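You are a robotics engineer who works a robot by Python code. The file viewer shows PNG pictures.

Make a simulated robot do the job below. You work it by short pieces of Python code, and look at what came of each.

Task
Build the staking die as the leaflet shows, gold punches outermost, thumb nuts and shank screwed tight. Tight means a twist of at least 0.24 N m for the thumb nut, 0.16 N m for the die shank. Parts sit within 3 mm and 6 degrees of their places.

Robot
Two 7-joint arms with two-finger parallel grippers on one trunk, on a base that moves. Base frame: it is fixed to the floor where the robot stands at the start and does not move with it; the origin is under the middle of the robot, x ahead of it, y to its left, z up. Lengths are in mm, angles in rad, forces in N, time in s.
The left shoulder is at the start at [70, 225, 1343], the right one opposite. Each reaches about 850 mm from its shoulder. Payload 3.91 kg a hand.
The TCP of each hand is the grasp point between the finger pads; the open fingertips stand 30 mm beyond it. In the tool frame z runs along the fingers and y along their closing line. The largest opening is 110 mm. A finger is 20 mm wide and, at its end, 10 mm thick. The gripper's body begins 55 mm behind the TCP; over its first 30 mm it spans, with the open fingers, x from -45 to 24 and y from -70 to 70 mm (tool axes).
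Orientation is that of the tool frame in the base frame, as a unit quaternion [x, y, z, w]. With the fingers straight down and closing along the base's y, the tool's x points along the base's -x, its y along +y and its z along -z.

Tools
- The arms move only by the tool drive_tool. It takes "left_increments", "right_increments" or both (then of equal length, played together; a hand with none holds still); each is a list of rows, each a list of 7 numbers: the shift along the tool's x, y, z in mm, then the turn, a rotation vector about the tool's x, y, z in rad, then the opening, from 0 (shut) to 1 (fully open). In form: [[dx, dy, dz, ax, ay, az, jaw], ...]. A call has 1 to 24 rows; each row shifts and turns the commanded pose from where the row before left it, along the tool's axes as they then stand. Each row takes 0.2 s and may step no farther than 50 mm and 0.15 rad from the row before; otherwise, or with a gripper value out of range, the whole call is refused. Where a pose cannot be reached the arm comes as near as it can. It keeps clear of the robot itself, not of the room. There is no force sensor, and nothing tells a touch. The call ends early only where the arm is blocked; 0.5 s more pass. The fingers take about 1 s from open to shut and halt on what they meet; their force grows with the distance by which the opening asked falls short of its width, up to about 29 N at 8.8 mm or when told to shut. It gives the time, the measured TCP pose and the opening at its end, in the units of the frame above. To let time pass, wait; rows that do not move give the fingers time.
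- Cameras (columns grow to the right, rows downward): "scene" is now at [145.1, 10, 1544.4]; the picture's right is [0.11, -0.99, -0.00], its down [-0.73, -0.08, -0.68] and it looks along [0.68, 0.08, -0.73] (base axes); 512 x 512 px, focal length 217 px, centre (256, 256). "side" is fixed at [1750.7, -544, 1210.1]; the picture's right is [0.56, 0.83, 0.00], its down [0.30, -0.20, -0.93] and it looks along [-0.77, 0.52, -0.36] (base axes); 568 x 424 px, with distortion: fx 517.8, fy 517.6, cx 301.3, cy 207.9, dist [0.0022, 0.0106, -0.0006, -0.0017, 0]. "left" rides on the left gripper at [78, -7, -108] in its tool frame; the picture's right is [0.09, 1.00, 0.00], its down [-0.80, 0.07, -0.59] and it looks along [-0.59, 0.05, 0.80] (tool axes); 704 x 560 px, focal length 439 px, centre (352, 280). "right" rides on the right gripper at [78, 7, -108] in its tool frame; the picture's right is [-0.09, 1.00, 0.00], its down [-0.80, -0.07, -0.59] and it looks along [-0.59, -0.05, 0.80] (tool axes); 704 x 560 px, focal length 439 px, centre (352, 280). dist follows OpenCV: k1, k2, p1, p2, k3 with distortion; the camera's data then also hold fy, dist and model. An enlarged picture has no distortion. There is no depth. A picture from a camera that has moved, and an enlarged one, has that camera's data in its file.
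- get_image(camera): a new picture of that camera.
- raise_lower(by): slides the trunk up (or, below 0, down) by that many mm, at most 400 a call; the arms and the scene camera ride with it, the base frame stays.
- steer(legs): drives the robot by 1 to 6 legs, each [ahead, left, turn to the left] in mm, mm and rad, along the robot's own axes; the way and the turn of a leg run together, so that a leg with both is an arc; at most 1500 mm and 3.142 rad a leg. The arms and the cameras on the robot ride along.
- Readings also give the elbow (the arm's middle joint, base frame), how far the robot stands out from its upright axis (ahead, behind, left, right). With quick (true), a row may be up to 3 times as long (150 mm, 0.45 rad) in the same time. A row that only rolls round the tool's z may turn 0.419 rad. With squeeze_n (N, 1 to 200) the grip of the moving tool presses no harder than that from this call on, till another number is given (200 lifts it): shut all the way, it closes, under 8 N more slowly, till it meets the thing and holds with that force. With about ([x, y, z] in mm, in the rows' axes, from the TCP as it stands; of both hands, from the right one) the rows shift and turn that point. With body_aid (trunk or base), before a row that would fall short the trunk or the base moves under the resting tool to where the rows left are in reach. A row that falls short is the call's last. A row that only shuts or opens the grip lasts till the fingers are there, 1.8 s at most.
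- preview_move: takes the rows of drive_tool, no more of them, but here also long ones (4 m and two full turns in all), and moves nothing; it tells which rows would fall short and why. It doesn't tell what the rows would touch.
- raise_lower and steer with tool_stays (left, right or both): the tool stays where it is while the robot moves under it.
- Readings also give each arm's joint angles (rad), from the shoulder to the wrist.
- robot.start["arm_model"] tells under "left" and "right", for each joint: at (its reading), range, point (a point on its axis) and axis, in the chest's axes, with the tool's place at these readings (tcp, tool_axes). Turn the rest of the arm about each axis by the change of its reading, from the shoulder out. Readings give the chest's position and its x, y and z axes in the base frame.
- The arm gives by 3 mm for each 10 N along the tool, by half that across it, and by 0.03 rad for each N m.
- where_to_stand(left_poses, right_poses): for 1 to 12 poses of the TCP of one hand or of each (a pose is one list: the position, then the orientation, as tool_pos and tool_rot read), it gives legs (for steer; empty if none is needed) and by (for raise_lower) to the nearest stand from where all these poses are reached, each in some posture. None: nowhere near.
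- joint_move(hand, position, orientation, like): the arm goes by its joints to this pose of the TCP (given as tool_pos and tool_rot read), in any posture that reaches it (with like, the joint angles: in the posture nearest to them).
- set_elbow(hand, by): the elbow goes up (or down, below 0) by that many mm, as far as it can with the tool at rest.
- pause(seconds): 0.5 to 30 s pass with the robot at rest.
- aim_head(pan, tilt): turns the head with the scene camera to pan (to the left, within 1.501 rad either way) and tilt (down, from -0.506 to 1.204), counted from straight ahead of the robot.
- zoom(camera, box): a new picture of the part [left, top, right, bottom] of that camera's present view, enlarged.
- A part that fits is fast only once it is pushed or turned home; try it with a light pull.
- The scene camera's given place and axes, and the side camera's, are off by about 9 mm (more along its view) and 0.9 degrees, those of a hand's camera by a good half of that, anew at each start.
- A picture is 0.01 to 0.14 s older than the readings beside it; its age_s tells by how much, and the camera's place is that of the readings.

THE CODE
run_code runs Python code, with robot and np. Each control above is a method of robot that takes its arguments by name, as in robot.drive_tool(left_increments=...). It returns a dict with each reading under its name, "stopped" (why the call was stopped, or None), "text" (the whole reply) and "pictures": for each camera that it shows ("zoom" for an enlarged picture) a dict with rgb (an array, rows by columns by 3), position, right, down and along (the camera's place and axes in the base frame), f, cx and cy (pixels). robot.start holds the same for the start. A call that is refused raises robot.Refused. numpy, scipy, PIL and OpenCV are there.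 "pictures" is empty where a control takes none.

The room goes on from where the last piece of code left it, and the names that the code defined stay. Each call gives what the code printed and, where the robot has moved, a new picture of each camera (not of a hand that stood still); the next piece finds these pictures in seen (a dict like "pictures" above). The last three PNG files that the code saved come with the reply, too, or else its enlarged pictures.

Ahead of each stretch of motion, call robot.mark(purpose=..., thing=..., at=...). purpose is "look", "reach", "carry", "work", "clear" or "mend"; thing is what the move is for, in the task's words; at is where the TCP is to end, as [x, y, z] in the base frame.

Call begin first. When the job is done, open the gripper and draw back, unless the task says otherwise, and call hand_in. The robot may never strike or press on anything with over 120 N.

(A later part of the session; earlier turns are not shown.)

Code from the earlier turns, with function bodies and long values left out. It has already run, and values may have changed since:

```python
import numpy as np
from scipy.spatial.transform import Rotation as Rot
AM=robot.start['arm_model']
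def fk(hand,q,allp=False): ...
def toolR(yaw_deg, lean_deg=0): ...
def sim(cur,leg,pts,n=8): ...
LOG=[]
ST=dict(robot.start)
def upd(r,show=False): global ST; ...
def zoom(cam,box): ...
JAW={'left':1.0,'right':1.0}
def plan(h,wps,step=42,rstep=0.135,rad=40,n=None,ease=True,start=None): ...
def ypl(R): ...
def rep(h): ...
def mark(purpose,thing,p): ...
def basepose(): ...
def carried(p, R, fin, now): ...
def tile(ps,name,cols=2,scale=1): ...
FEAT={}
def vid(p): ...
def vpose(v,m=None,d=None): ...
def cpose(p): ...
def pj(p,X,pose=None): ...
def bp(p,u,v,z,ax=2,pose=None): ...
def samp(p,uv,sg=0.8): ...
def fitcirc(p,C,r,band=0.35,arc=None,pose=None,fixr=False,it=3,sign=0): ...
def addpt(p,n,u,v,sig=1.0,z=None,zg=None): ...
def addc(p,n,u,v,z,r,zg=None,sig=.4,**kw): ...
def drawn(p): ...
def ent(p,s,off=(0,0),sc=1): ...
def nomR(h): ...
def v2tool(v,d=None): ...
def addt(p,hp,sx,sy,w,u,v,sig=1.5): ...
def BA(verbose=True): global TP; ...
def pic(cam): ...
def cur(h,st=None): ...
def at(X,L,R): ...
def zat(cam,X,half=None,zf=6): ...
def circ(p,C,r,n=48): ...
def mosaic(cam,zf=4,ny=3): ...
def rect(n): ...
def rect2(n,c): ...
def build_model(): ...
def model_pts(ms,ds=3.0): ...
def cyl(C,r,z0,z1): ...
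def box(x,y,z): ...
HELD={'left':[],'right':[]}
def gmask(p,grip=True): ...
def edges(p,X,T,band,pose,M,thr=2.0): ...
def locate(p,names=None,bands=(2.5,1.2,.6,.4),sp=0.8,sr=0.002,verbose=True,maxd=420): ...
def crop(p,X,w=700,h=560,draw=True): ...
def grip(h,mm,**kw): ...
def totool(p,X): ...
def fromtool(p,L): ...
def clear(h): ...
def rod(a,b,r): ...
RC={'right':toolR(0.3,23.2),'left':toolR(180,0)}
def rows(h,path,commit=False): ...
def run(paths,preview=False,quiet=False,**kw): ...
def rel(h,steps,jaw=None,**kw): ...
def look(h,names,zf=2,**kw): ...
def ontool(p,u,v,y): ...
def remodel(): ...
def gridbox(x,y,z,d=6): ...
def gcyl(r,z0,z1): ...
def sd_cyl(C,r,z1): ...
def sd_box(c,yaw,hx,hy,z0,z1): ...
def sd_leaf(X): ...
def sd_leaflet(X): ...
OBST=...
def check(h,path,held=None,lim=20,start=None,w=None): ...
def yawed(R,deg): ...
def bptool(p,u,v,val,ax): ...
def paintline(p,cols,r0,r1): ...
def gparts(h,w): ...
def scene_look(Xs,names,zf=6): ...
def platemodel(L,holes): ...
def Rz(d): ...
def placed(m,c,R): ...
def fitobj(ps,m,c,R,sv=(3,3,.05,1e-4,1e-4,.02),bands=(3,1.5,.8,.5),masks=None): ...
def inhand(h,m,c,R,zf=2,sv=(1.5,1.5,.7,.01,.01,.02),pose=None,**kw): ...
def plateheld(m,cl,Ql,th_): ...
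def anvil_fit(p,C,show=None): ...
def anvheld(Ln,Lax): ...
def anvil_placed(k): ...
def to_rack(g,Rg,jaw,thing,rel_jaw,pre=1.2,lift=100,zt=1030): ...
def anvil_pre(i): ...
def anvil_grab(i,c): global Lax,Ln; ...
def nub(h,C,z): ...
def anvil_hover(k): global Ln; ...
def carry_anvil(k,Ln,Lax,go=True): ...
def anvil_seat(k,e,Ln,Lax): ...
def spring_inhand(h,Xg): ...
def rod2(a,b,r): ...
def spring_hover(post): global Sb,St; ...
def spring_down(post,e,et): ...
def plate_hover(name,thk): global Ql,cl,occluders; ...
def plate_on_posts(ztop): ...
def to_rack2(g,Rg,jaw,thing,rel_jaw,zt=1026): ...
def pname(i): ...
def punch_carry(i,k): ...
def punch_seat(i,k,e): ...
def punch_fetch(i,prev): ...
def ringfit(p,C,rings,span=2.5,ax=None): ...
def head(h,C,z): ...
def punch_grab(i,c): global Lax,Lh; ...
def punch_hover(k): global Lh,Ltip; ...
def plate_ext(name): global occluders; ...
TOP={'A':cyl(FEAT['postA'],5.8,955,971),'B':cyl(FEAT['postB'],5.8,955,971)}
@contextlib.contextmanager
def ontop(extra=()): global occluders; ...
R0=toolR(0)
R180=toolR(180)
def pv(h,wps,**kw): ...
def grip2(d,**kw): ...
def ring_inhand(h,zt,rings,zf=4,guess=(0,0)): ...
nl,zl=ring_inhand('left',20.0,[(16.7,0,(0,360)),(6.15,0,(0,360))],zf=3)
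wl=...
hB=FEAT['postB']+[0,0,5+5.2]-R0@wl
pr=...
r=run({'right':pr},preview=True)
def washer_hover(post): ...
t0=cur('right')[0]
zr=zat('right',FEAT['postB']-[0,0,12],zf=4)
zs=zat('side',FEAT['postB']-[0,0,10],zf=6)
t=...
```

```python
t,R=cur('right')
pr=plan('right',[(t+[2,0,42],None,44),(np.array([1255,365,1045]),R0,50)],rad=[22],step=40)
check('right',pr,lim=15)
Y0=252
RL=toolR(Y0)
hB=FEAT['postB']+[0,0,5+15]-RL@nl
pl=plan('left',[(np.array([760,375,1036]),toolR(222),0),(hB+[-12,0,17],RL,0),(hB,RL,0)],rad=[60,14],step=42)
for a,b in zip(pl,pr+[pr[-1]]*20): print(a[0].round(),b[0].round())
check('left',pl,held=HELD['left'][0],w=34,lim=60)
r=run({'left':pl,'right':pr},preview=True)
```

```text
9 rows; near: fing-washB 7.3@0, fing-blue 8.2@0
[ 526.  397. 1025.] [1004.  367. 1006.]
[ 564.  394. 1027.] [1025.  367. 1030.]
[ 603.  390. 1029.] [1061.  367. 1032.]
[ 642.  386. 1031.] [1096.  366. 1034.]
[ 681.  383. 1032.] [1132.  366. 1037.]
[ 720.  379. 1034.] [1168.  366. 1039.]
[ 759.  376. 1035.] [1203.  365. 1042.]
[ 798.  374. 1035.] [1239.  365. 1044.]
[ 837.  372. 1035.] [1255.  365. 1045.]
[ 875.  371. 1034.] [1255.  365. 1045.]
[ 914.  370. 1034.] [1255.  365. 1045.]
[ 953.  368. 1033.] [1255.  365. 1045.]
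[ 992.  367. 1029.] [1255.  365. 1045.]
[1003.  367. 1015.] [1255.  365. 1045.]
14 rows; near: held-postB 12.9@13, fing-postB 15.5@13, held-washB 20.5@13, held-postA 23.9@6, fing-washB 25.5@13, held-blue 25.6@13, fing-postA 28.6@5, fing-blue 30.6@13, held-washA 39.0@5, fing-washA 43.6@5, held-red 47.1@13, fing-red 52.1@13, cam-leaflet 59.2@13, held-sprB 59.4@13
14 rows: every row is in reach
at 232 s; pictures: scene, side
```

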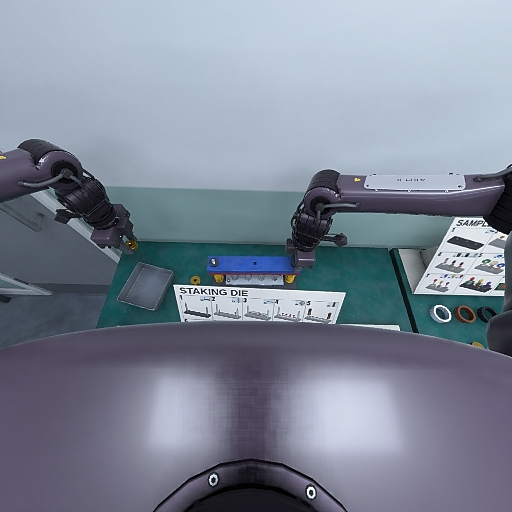

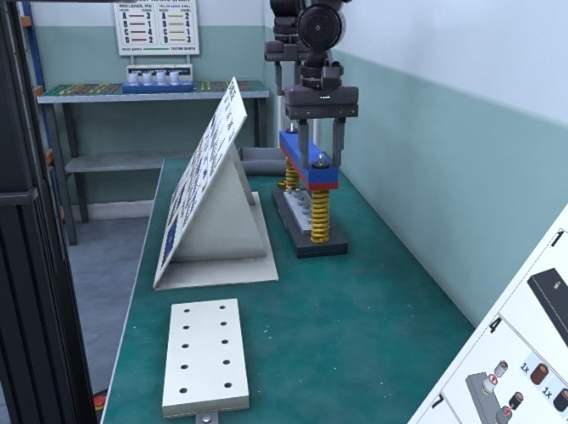

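```python
t,R=cur('right')
pr=plan('right',[(t+[2,0,42],None,44),(np.array([1255,390,1050]),R0,50)],rad=[22],step=40)
mark('carry','thumb nut',hB)
run({'left':pl,'right':pr});clear('left');print(ST['text'])
with ontop():
    mp=look('left',['blue'],bands=(3,1.5,.8,.5))
zl=zat('left',FEAT['postB']+[0,0,5],zf=3);zs=zat('side',FEAT['postB'],zf=6)
tile([drawn(mp)],'z1.png',cols=1,scale=.7);tile([zl,zs],'z2.png',cols=2)
```

```text
left tcp [1001.49  368.26 1017.21] yaw,lean,roll [-107.71   -0.42   -0.16] w 33.2 elbow [ 733.  307. 1375.] q [ 1.5  -0.23 -1.9   1.21 -1.25  0.05  2.73] chest z 1398.3 t 236.0
   off target [-1.15  1.28  1.82]
right tcp [1255.87  387.66 1049.88] yaw,lean,roll [-0.01  0.    0.17] w 49.9 elbow [1374.  136. 1398.] q [ 1.61  1.23 -1.89  1.75 -1.29 -0.04  0.5 ] chest z 1398.3 t 236.0
   off target [ 0.87 -2.34 -0.12]
left axis-to-leaflet: upper 313 fore 250 wrist 151 wrist5 [1003.  360. 1283.]
clock: 236.0
left_tool_pos: [1066.9, -47.4, 1018.8]
left_tool_rot: [-0.418, 0.908, -0.002, -0.003]
left_gripper_width: 33.2
left_joint angles: [1.503, -0.23, -1.904, 1.211, -1.248, 0.051, 2.726]
left_elbow: [794.6, 0.5, 1375.3]
right_tool_pos: [1309.4, -127.2, 1050.9]
right_tool_rot: [0.981, -0.196, -0.002, 0.001]
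right_gripper_width: 49.9
right_joint angles: [1.611, 1.234, -1.892, 1.747, -1.288, -0.037, 0.501]
right_elbow: [1320.5, -404.9, 1398.5]
left joints allow a turn about the tool's z of: [1.92, -0.349]
right joints allow a turn about the tool's z of: [2.443, -3.491]
trunk travel left (down, up): [-887.0, 53.0]
robot x, y, heading: [784.5, -379.1, 1.171]
stands out: [495.0, 265.0, 288.0, 575.0]
chest position: [788.3, -377.5, 1398.3]
chest axes: [[0.3899, 0.9208, -0.0043], [-0.9208, 0.3899, 0.0024], [0.0038, 0.003, 1.0]]
head pan, tilt: [0.0, 1.1]
locate d [0.26 0.18 0.37] [ 1.05  0.47 -2.07] sd [0.37 0.31 0.24] {'blue.c0': (24, -0.05), 'blue.e0': (51, 0.06), 'blue.e1': (8, 0.0), 'blue.e2': (37, 0.06)}
  located tcp [1001.75  368.44 1017.57] [-107.83   -0.38   -0.12]
at 236 s; pictures: scene, right, left, side, z1.png, z2.png
```

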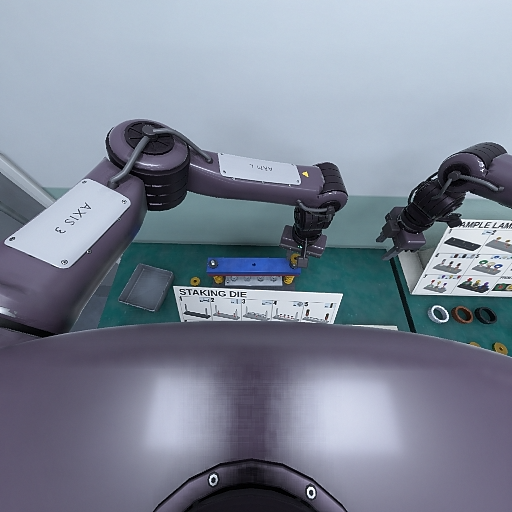

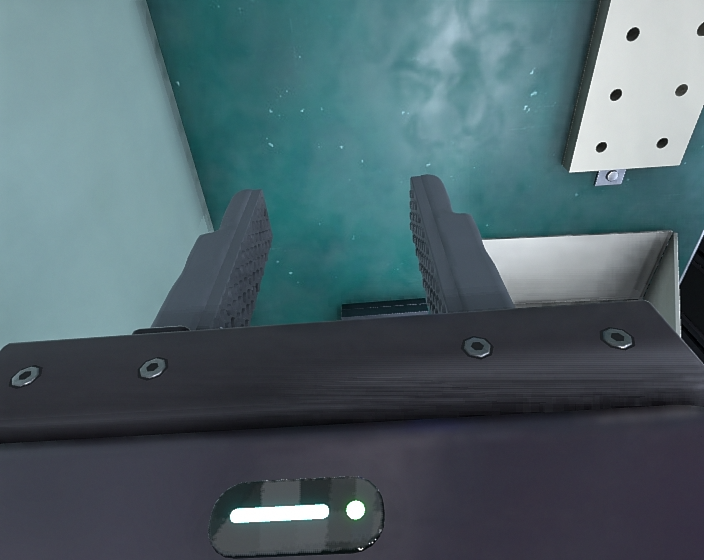

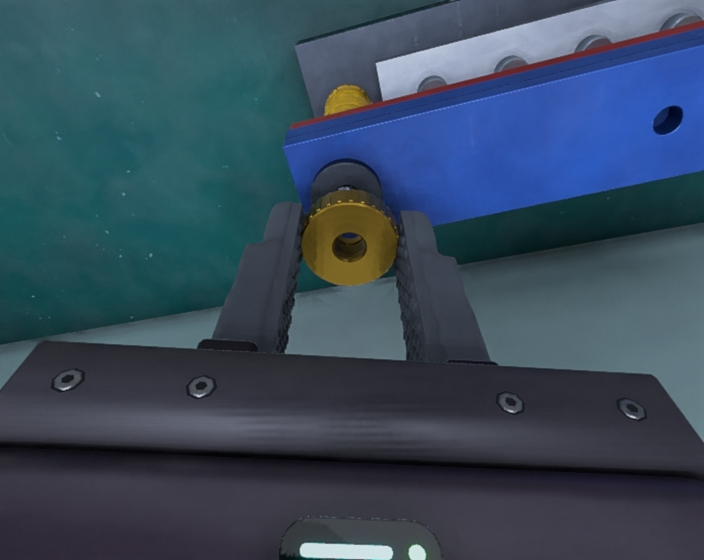

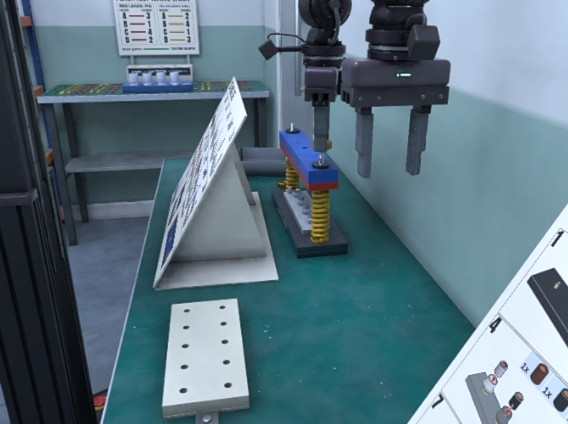

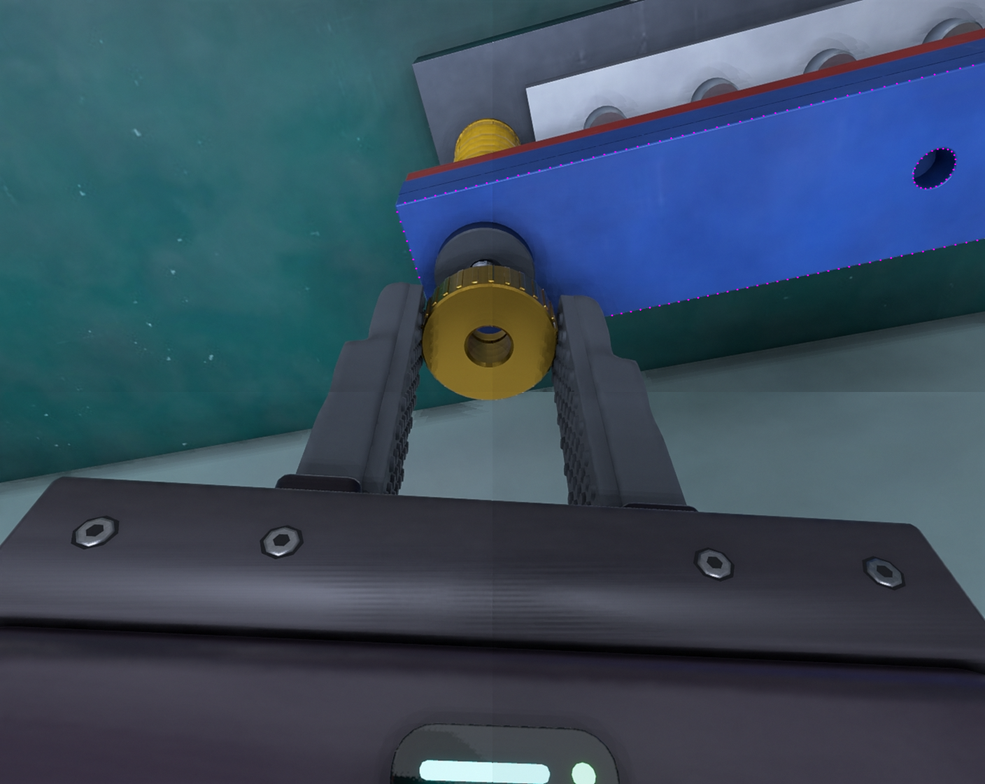

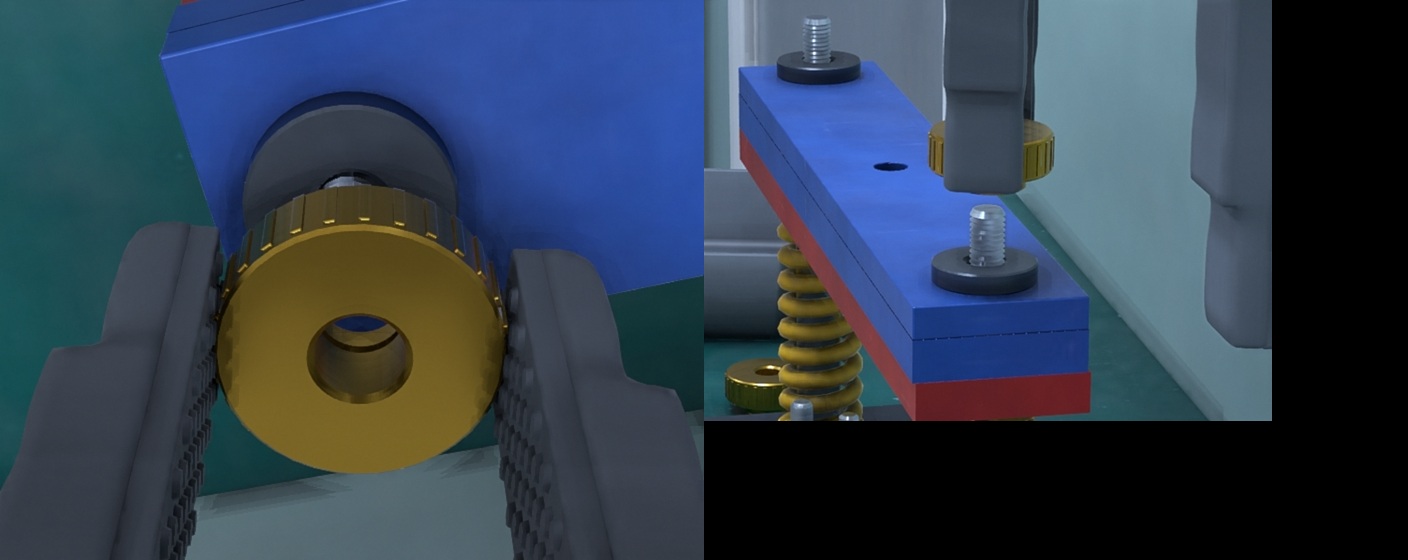

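```python
r=robot.preview_move(left_increments=[[0,0,22,0,0,0,0]]+[[0,0,0,0,0,.4,0]]*14);print(r['text'])
r=robot.preview_move(left_increments=[[0,0,0,0,0,.14,0]]*24);print(r['text'])
nl2,zl=ring_inhand('left',20.0,[(16.7,0,(0,360)),(6.15,0,(0,360))],zf=3)
t,R=cur('left');print('nut - post',t+R@nl2-FEAT['postB'])
def side_off(C,r,zf=6):
    pass
```

```text
every row is in reach
every row is in reach
left in hand [-0.9  -0.2  19.99] q 2.26
nut - post [-0.77  1.5  22.18]
at 236 s; pictures: scene, side, 1013_zoom.png
```

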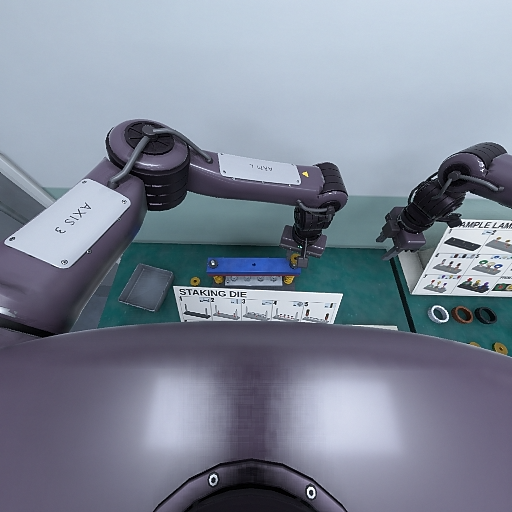

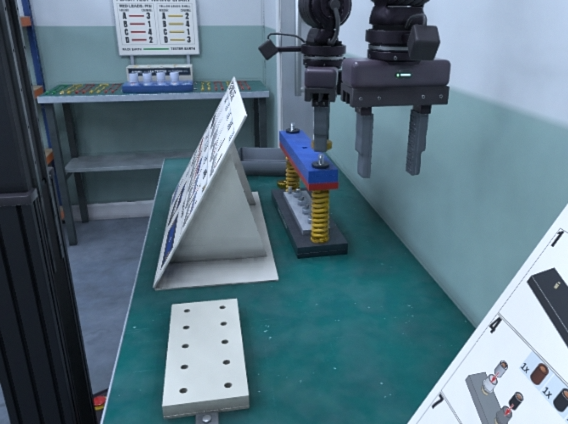

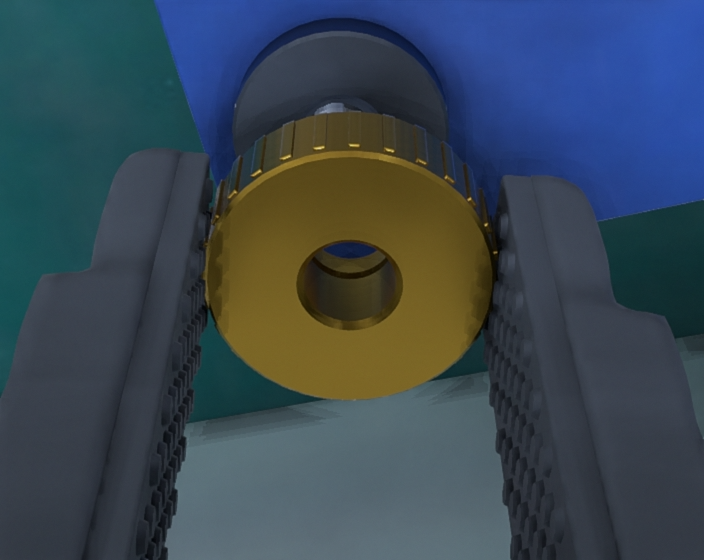

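```python
nl=np.array([-0.8,-0.17,20.0])
t,R=cur('left');RL=toolR(252.2)
def nutpose(post,ztop,Rt,l): return np.r_[FEAT[post][:2],ztop]-Rt@l
z0=(t+R@nl)[2]
pl=[(nutpose('postB',z0-d,RL,nl),RL,0) for d in (2,5.5,8,10.2)]
mark('carry','thumb nut',pl[-1][0])
run({'left':pl})
def nutlook(h,post,show=True):
    with ontop():
        mp=look(h,['blue'],bands=(2,1.2,.8,.5))
    t,R=cur(h);zl=zat(h,t+R@[0,0,20],zf=3);zs=zat('side',FEAT[post],zf=6)
    if show: tile([zl,zs],'z2.png',cols=2)
    return mp,zl,zs
mp,zl,zs=nutlook('left','postB')
t,R=cur('left');print('nut top - post top',t+R@nl-FEAT['postB'],'commanded',z0-10.2-975.39)
c,q=ringfit(zl,t+R@nl,[(16.7,0,(0,360)),(6.15,0,(0,360))],span=2);print(totool(zl,c))
```

```text
left tcp [1004.68  366.64 1006.99] yaw,lean,roll [-107.8    -0.01    0.04] w 33.2 elbow [ 734.  306. 1368.] q [ 1.48 -0.24 -1.92  1.2  -1.23  0.03  2.72] chest z 1398.3 t 237.1
   off target [ 2.1  -0.25 -0.37]
locate d [-0.92  0.43 -0.21] [ 1.03  1.15 -0.55] sd [0.35 0.29 0.24] {'blue.c0': (18, -0.05), 'blue.e0': (48, 0.05), 'blue.e1': (6, -0.02), 'blue.e2': (32, 0.05)}
  located tcp [1003.76  367.07 1006.78] [-107.83    0.03    0.12]
nut top - post top [ 1.14  0.2  11.39] commanded 11.977927478923789
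[-0.87 -0.02 20.  ]
at 237 s; pictures: scene, left, side, z2.png
```

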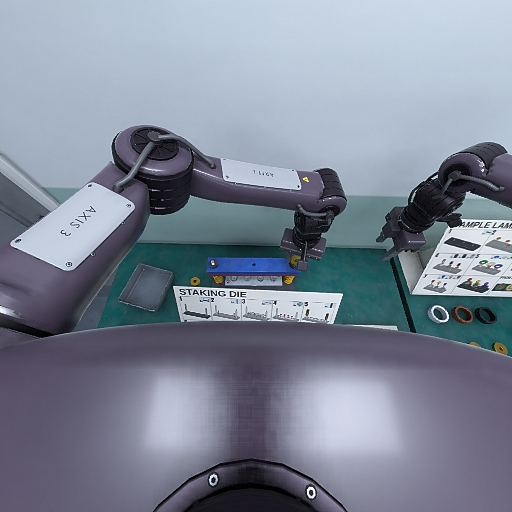

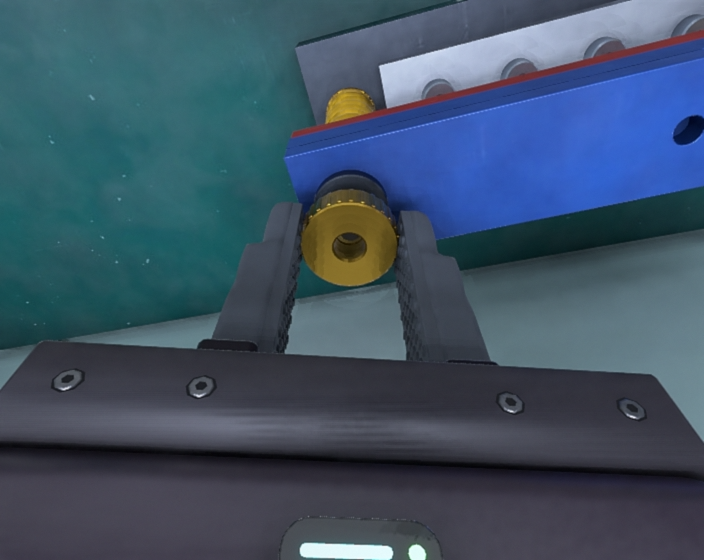

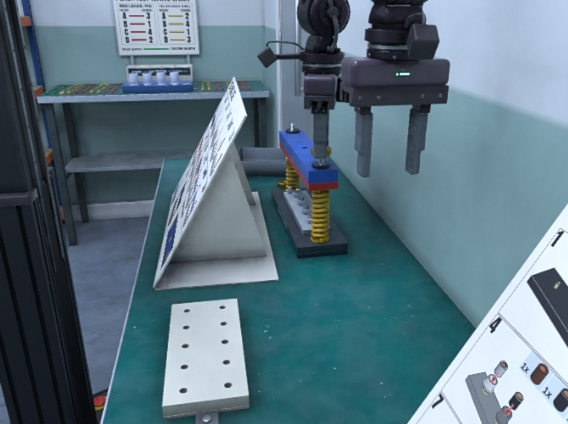

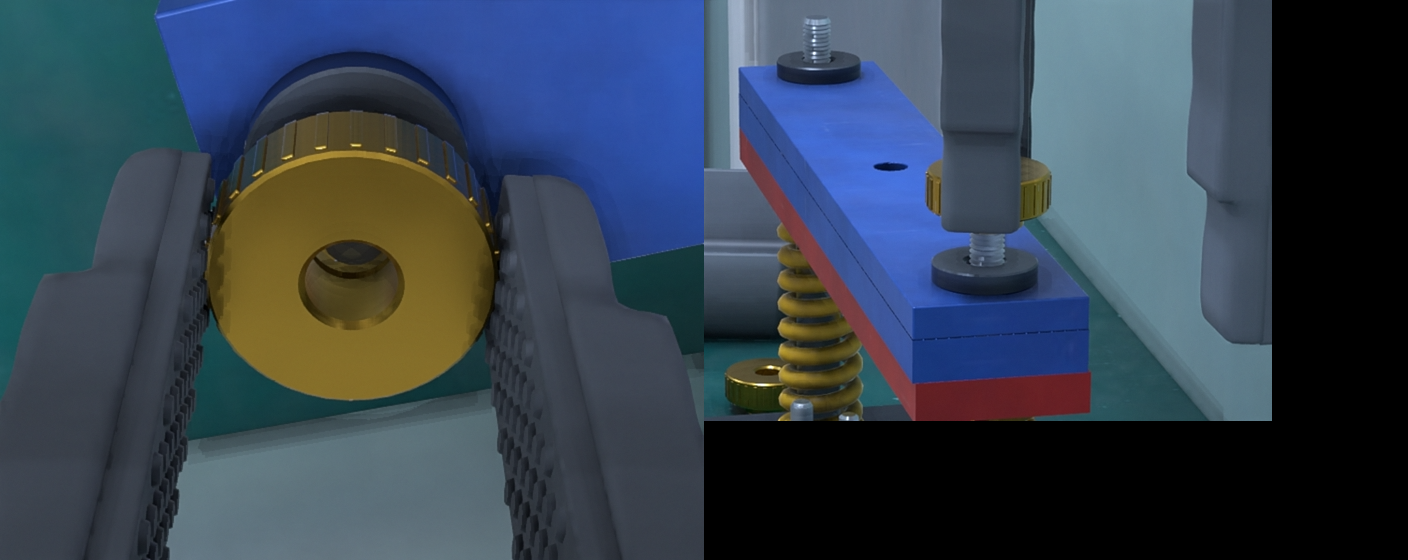

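```python
rel('left',[(-.6,0,-1.5),(-.6,0,-3),(-.6,0,-4)])
mp,zl,zs=nutlook('left','postB')
t,R=cur('left');print('nut top - post top',t+R@nl-FEAT['postB'],'commanded',11.39-4)
c,q=ringfit(zl,t+R@nl,[(16.7,0,(0,360)),(6.15,0,(0,360))],span=2);print(totool(zl,c))
```

```text
left tcp [1003.99  367.32 1002.11] yaw,lean,roll [-107.75    0.1    -0.2 ] w 33.1 elbow [ 736.  310. 1366.] q [ 1.47 -0.24 -1.92  1.2  -1.22  0.02  2.72] chest z 1399.6 t 238.0
   off target [ 0.83  0.25 -0.68]
locate d [-0.72 -0.28  0.77] [ 0.98  1.76 -1.34] sd [0.35 0.28 0.23] {'blue.c0': (15, -0.02), 'blue.e0': (48, 0.06), 'blue.e1': (5, -0.01), 'blue.e2': (30, 0.06)}
  located tcp [1003.27  367.04 1002.88] [-107.83    0.12   -0.09]
nut top - post top [0.73 0.18 7.49] commanded 7.390000000000001
[-0.78 -0.04 20.  ]
at 238 s; pictures: scene, left, side, z2.png
```

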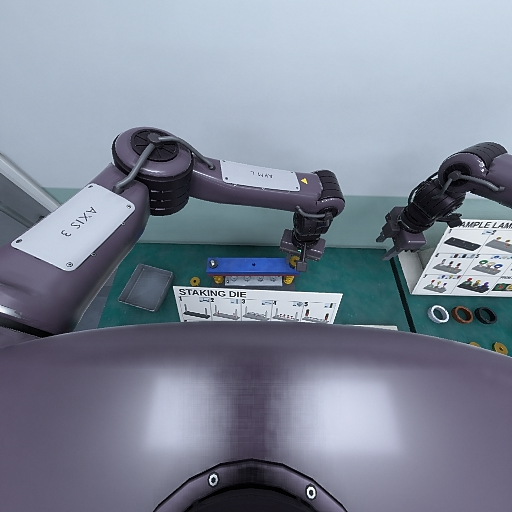

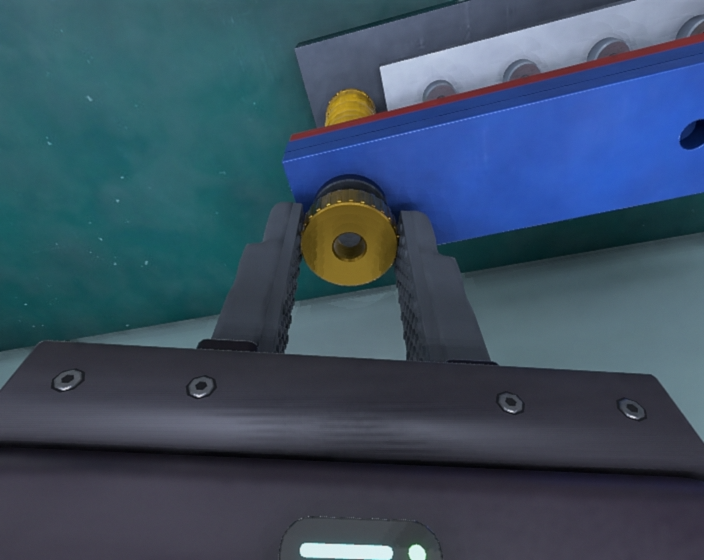

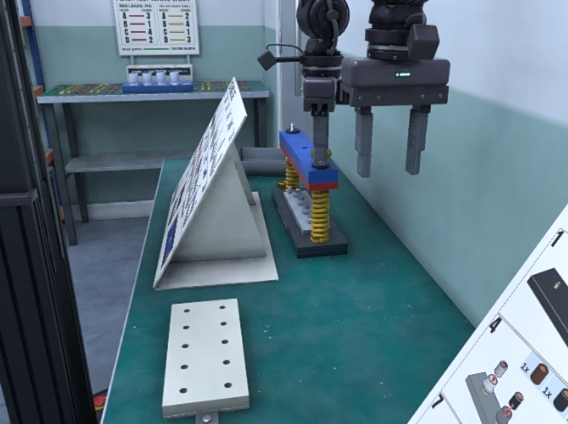

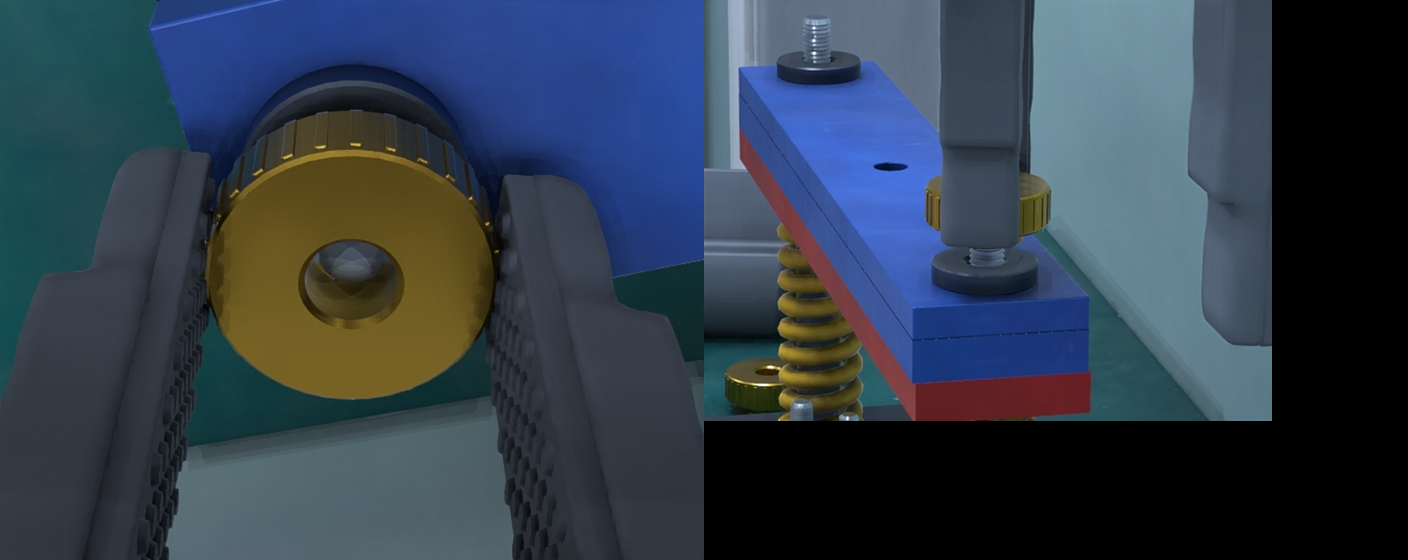

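```python
rel('left',[(-.2,0,-1.5),(-.2,0,-3),(-.2,0,-4)])
mp,zl,zs=nutlook('left','postB')
t,R=cur('left');print('nut top - post top',t+R@nl-FEAT['postB'],'commanded',7.45-4)
c,q=ringfit(zl,t+R@nl,[(16.7,0,(0,360)),(6.15,0,(0,360))],span=2);print(totool(zl,c))
```

```text
left tcp [1004.    367.28 1002.08] yaw,lean,roll [-107.75    0.08   -0.22] w 33.3 elbow [ 738.  306. 1365.] q [ 1.47 -0.24 -1.93  1.19 -1.22  0.03  2.72] chest z 1398.7 t 238.8
   off target [0.93 0.24 3.2 ]
locate d [-0.73 -0.22  0.74] [ 1.06  1.79 -1.42] sd [0.35 0.28 0.23] {'blue.c0': (14, -0.02), 'blue.e0': (48, 0.07), 'blue.e1': (5, -0.03), 'blue.e2': (30, 0.06)}
  located tcp [1003.27  367.06 1002.82] [-107.83    0.1    -0.1 ]
nut top - post top [0.73 0.19 7.43] commanded 3.45
[-0.79 -0.03 20.  ]
at 239 s; pictures: scene, side, z2.png
```

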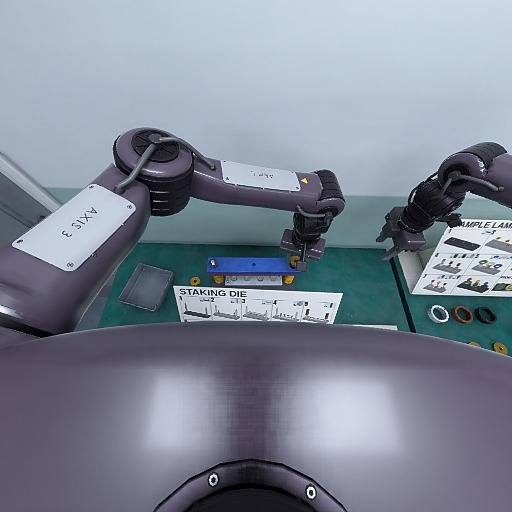

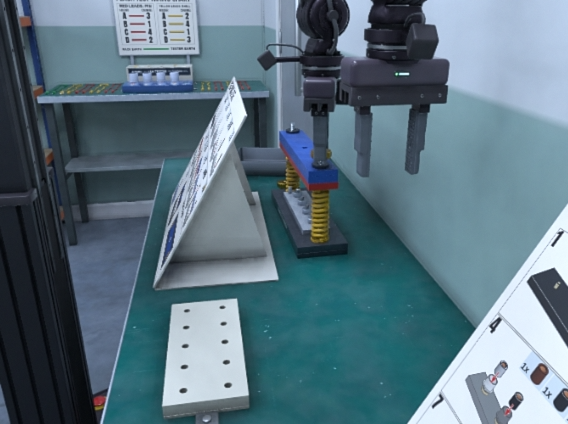

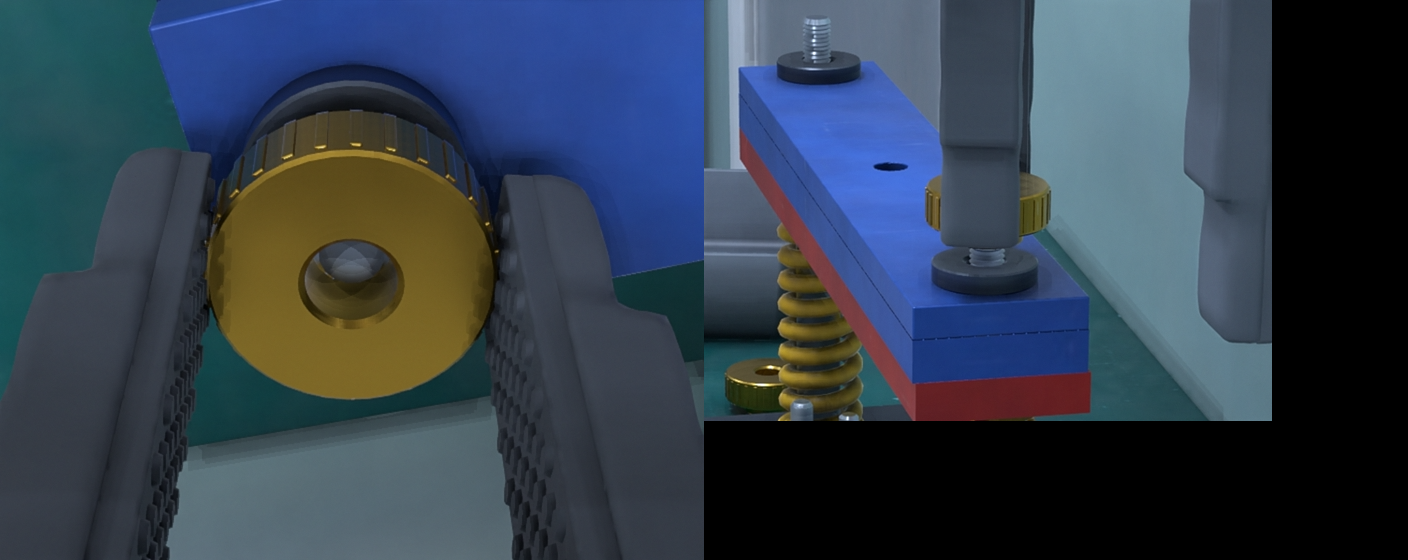

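```python
def roll(d,about=None,**kw):
    """d: hand -> (angle, dz, jaw_mm); eased rows of pure roll about the tool axis"""
    n=max(int(np.ceil(abs(v[0])/0.40))+1 for v in d.values());w=np.ones(n)
    if n>=3: w[0]=w[-1]=.5
    w/=w.sum();rr={}
    for h,v in d.items():
        a,dz,j=v[:3];sh=v[3] if len(v)>3 else (0,0)
        rr[h]=[[0.,0.,float(dz*x),0.,0.,float(a*x),j/110] for x in w]
    if about is not None: kw['about']=[float(x) for x in about]
    r=upd(robot.drive_tool(**{h+'_increments':v for h,v in rr.items()},**kw))
    extra=[l for l in r['text'].split('\n') if not any(l.startswith(k) for k in ('clock','left_','right_','trunk travel','robot x','stands','chest','head pan'))]
    print(extra)
    for h,v in d.items():
        JAW[h]=v[2]/110;RC[h]=RC[h]@Rot.from_rotvec([0,0,v[0]]).as_matrix();rep(h)
    return r
t,R=cur('left')
check('left',[(t,yawed(R,-a),0) for a in range(20,330,20)],w=34,lim=70)
mark('work','thumb nut',t-[0,0,2])
roll({'left':(2.8,0,0)},about=[nl[0],nl[1],0])
mp,zl,zs=nutlook('left','postB')
t,R=cur('left');print('nut top - post top',t+R@nl-FEAT['postB'])
c,q=ringfit(zl,t+R@nl,[(16.7,0,(0,360)),(6.15,0,(0,360))],span=2);print(totool(zl,c))
```

```text
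16 rows; near: fing-postB 11.4@2, fing-washB 12.9@4, fing-blue 18.0@15, fing-red 39.5@15, cam-leaflet 48.2@0, fing-sprB 51.8@15, body-leaflet 57.4@13, cam-wall 60.0@8
["left joints allow a turn about the tool's z of: [0.698, -3.316]"]
left tcp [1003.82  368.19 1001.32] yaw,lean,roll [91.45 -0.22  0.14] w 33.3 elbow [ 751.  304. 1399.] q [ 1.56 -0.3  -2.1   1.21 -1.07  0.17  0.01] chest z 1410.5 t 241.0
locate d [-0.21  0.12  0.33] [-0.67  0.69  1.06] sd [0.34 0.3  0.26] {'blue.c0': (19, -0.07), 'blue.e0': (31, 0.06), 'blue.e1': (6, -0.0), 'blue.e2': (25, 0.32)}
  located tcp [1003.61  368.31 1001.65] [91.51 -0.18  0.1 ]
nut top - post top [ 0.51 -0.03  6.26]
[-1.06 -0.06 20.  ]
at 241 s; pictures: scene, left, side, z2.png
```

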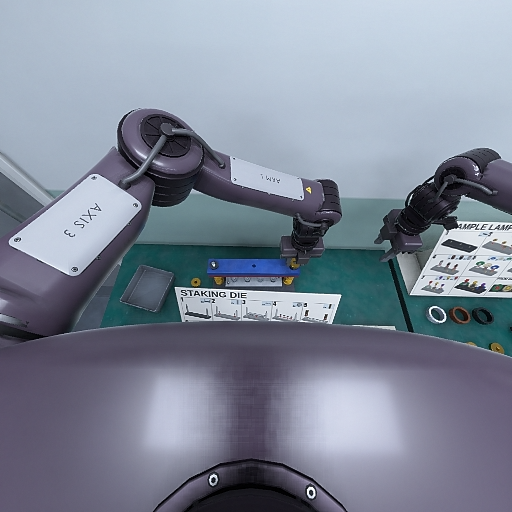

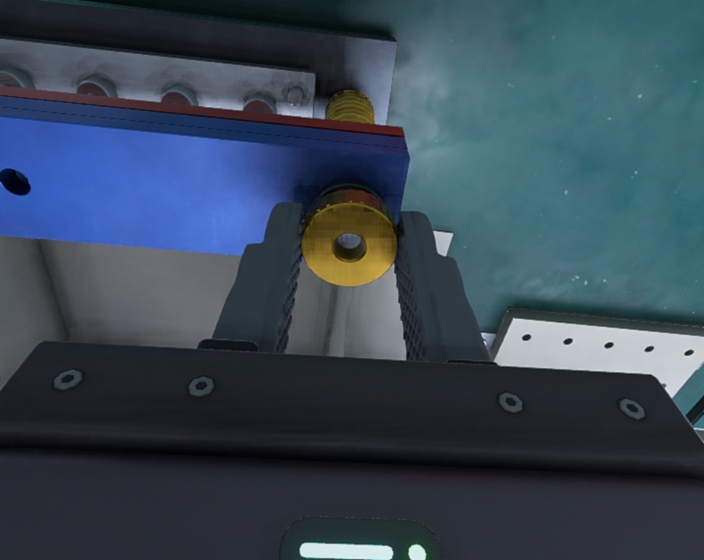

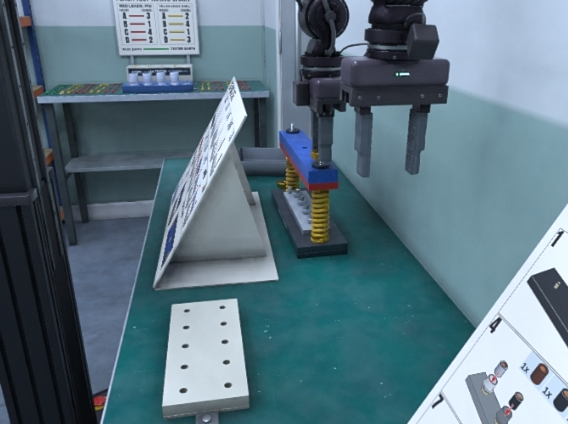

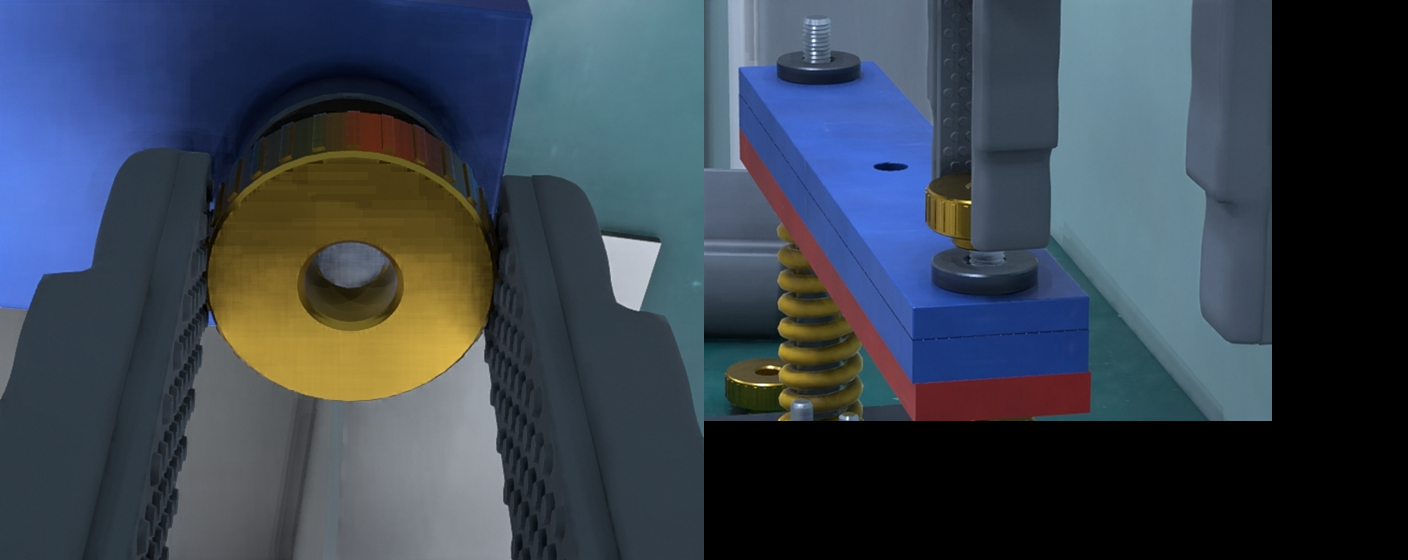

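```python
za=zat('scene',[657,362.5,814.7],zf=6)
N1,q=ringfit(za,[657.1,362.7,814.7],[(16.9,0,(0,360)),(6.1,0,(0,360))],span=4);print('nut1',N1,q)
def rollrows(h,P,A,J):
    """bench positions, cumulative tool-z angles, jaws (mm) -> rows with pure rolls"""
    p=cur(h)[0];R=RC[h].copy();a0=0;out=[]
    for q,a,j in zip(P,A,J):
        out.append([float(x) for x in np.r_[R.T@(q-p),0,0,a-a0,j/110]]);R=R@Rot.from_rotvec([0,0,a-a0]).as_matrix();p=q;a0=a
    return out
def send(rr,preview=False,**kw):
    n=max(len(v) for v in rr.values());rr={h:v+[[0,0,0,0,0,0,v[-1][6]]]*(n-len(v)) for h,v in rr.items()}
    if preview:
        r=robot.preview_move(**{h+'_increments':v for h,v in rr.items()});print(n,'rows:',r['text']);return r
    r=upd(robot.drive_tool(**{h+'_increments':v for h,v in rr.items()},**kw))
    print([l for l in r['text'].split('\n') if not any(l.startswith(k) for k in ('clock','left_','right_','trunk travel','robot x','stands','chest','head pan'))])
    for h in rr:
        JAW[h]=rr[h][-1][6]
        for w in rr[h]: RC[h]=RC[h]@Rot.from_rotvec(w[3:6]).as_matrix()
        if r['stopped']: RC[h]=cur(h)[1]
        rep(h)
    return r
print(ypl(RC['left']),ypl(cur('left')[1]),ypl(RC['right']),ypl(cur('right')[1]))
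tile([drawn(za)],'z1.png',cols=1)
```

```text
nut1 [657.63 362.4  814.7 ] 2.0896410142729227
[91.61 -0.15 -0.11] [91.51 -0.18  0.1 ] [0.3  0.08 0.18] [-0.03  0.15  0.14]
at 241 s; pictures: z1.png
```

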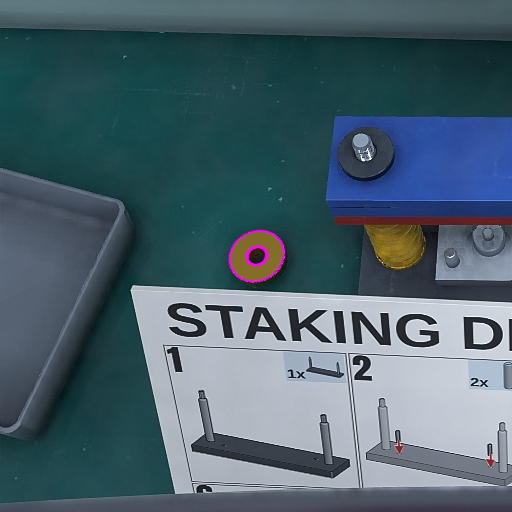

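```python
mark('clear','thumb nut',cur('left')[0])
grip('left',46);HELD['left']=[]
OBST['nutB']=sd_cyl(FEAT['postB'],17.6,982.2);TOP['nB']=cyl(FEAT['postB'],18.5,965,983)
t,R=cur('left');print(t)
gL=np.array([657.2,362.6,860.])
pl=plan('left',[(t+[0,0,44],None,46),(np.r_[gL[0]+2,gL[1],1040],toolR(178),46),(gL,R180,46)],rad=[18,45],step=42)
check('left',pl,lim=25)
n=len(pl);tr,Rr_=cur('right');gR=np.array([1003.3,367.6,1024.])
def ease(n,i0,i1):
    s=np.clip((np.arange(1,n+1)-i0)/(i1-i0),0,1);w=np.diff(np.r_[0,s]);k=np.nonzero(w)[0];w[k[0]]*=.5;w[k[-1]]*=.5;return np.cumsum(w)/w.sum()
s=ease(n,3,n);A=-3.95*ease(n,1,n)
P=tr+(gR-tr)*s[:,None];P[:,2]=tr[2]+(gR[2]-tr[2])*s**2
rr=rollrows('right',P,A,[46]*n)
check('right',[(p_,Rr_@Rot.from_rotvec([0,0,a]).as_matrix(),46/110) for p_,a in zip(P,A)],lim=40)
for a,b,c in zip(pl,P,A): print(a[0].round(),round(ypl(a[1])[0]),b.round(),round(-np.degrees(c)))
RR_={'left':rows('left',pl),'right':rr}
send(RR_,preview=True);
```

```text
left width 45.8 t 242.1
[1002.34  368.77  998.09]
18 rows; near: fing-nutB 4.7@0, fing-nut1 15.8@17, fing-washB 17.2@0, fing-postB 17.3@0, fing-blue 20.7@0, body-leaflet 23.4@17, body-blue 24.9@16
18 rows; near: fing-nutB 12.9@17, fing-postB 24.1@16, fing-washB 34.9@17, fing-blue 39.2@17
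[1002.  369. 1020.] 91 [1256.  389. 1051.] 0
[ 986.  368. 1042.] 95 [1256.  389. 1051.] 7
[ 957.  368. 1042.] 103 [1256.  389. 1051.] 21
[ 928.  367. 1042.] 110 [1247.  388. 1051.] 35
[ 899.  367. 1041.] 118 [1229.  386. 1051.] 50
[ 869.  366. 1041.] 125 [1211.  385. 1050.] 64
[ 840.  366. 1041.] 132 [1193.  383. 1050.] 78
[ 811.  365. 1041.] 140 [1175.  382. 1048.] 92
[ 781.  365. 1041.] 147 [1157.  380. 1047.] 106
[ 752.  364. 1041.] 155 [1139.  379. 1045.] 120
[ 723.  364. 1040.] 162 [1120.  377. 1043.] 134
[ 694.  363. 1040.] 169 [1102.  376. 1041.] 149
[ 673.  363. 1031.] 177 [1084.  374. 1039.] 163
[659. 363. 998.] 178 [1066.  373. 1036.] 177
[658. 363. 958.] 179 [1048.  371. 1033.] 191
[658. 363. 918.] 179 [1030.  370. 1030.] 205
[657. 363. 878.] 180 [1012.  368. 1026.] 219
[657. 363. 860.] 180 [1003.  368. 1024.] 226
18 rows: every row is in reach
at 242 s; pictures: scene, left, side
```

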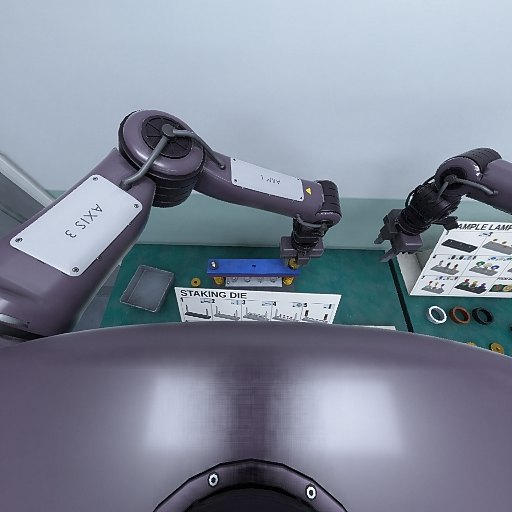

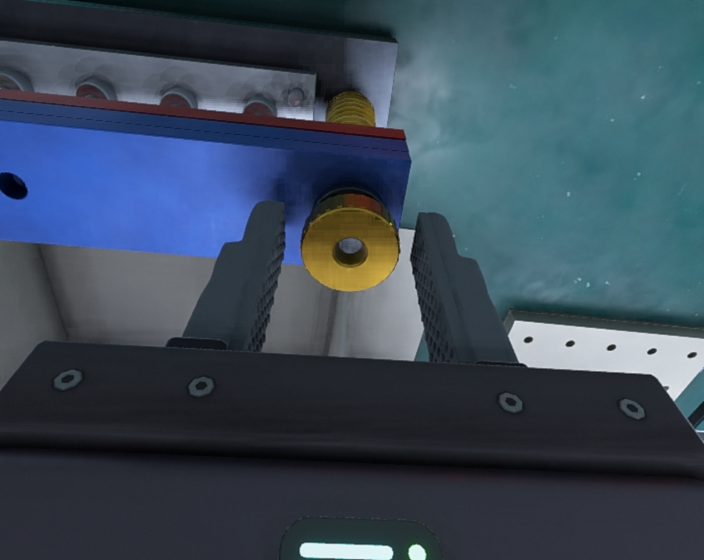

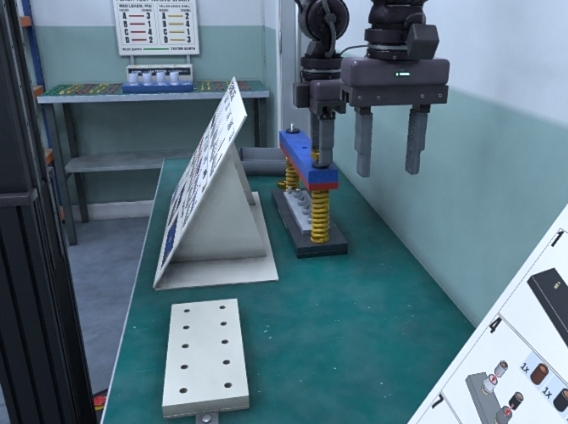

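```python
mark('reach','thumb nut',gL)
try:
    send(RR_)
except robot.Refused as e:
    print('refused',e)
else:
    clear('left');clear('right')
    with ontop():
        mr=look('right',['blue'],bands=(3,1.5,.8,.5))
    NB,q=ringfit(mr,np.r_[FEAT['postB'][:2],982.0],[(16.7,0,(0,360)),(6.15,0,(0,360))],span=3);print('nutB',NB,q,totool(mr,NB))
    ml=mosaic('left',2,2)
    N1,q=ringfit(ml,[657.2,362.6,814.7],[(16.7,0,(0,360)),(6.15,0,(0,360))],span=4);print('nut1',N1,q,totool(ml,N1))
    tile([drawn(ml),drawn(mr)],'z1.png',cols=2,scale=.6)
```

```text
refused row 4 steps farther than a row can; nothing moved
at 242 s; pictures: scene, side
```

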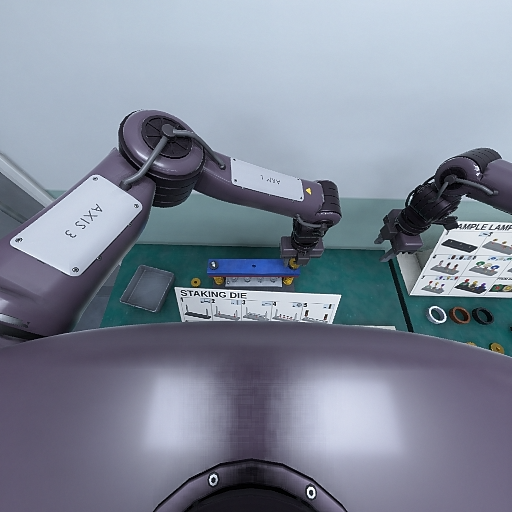

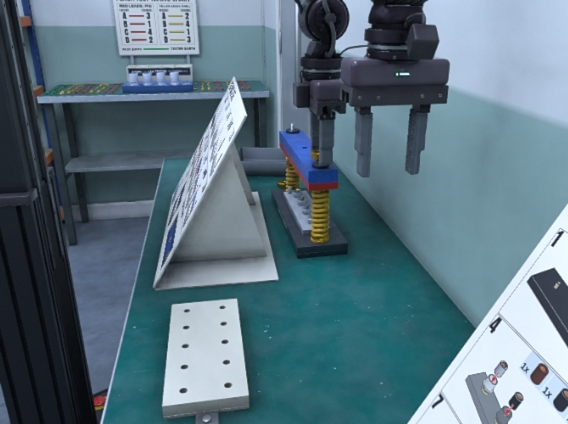

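```python
dA=np.r_[.25,[.395]*5,[.147]*11,.108];A=-np.cumsum(dA);print(A[-1],len(A))
s=ease(n,6,n);P=tr+(gR-tr)*s[:,None];P[:,2]=tr[2]+(gR[2]-tr[2])*s**2
rr=rollrows('right',P,A,[46]*n)
check('right',[(p_,Rr_@Rot.from_rotvec([0,0,a]).as_matrix(),46/110) for p_,a in zip(P,A)],lim=40)
RR_={'left':rows('left',pl),'right':rr}
r=send(RR_,preview=True)
if 'every row' in r['text']:
    mark('reach','thumb nut',gL)
    send(RR_)
    clear('left');clear('right')
    with ontop():
        mr=look('right',['blue'],bands=(3,1.5,.8,.5))
    NB,q=ringfit(mr,np.r_[FEAT['postB'][:2],982.0],[(16.7,0,(0,360)),(6.15,0,(0,360))],span=3);print('nutB',NB,q,totool(mr,NB))
    ml=mosaic('left',2,2)
    N1,q=ringfit(ml,[657.2,362.6,814.7],[(16.7,0,(0,360)),(6.15,0,(0,360))],span=4);print('nut1',N1,q,totool(ml,N1))
    tile([drawn(ml),drawn(mr)],'z1.png',cols=2,scale=.6)
```

```text
-3.949999999999998 18
18 rows; near: fing-nutB 12.9@17, fing-postB 23.7@16, cam-wall 33.9@4, fing-washB 34.9@17, fing-blue 39.2@17
18 rows: every row is in reach
["left joints allow a turn about the tool's z of: [4.014, -2.443]", "right joints allow a turn about the tool's z of: [5.76, -0.524]"]
left tcp [659.76 363.2  860.98] yaw,lean,roll [179.91   0.15  -0.17] w 45.8 elbow [ 477.  257. 1322.] q [ 1.25  0.65 -2.14  1.52 -0.8  -0.21  0.86] chest z 1411.9 t 246.7
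right tcp [1002.89  368.3  1022.26] yaw,lean,roll [-133.42    0.16   -0.31] w 45.8 elbow [1246.  276. 1410.] q [ 1.61  0.58 -2.04  1.86 -1.13 -0.1  -2.71] chest z 1411.9 t 246.7
left axis-to-leaflet: upper 327 fore 134 wrist 111 wrist5 [ 648.  371. 1126.]
right axis-to-leaflet: upper 368 fore 259 wrist 154 wrist5 [1004.  369. 1289.]
locate d [-0.44 -0.17  0.94] [0.4  0.49 0.07] sd [0.41 0.34 0.44] {'blue.e0': (25, 0.05), 'blue.e1': (5, -0.03), 'blue.e2': (30, 0.05)}
  located tcp [1002.45  368.14 1023.2 ] [-133.42    0.16   -0.27]
nutB [1003.86  367.78  982.  ] 2.2417169533464745 [-0.6  -1.07 41.21]
nut1 [658.29 362.31 814.7 ] 2.768286230340542 [ 1.59 -0.75 46.28]
at 247 s; pictures: scene, right, left, side, z1.png
```

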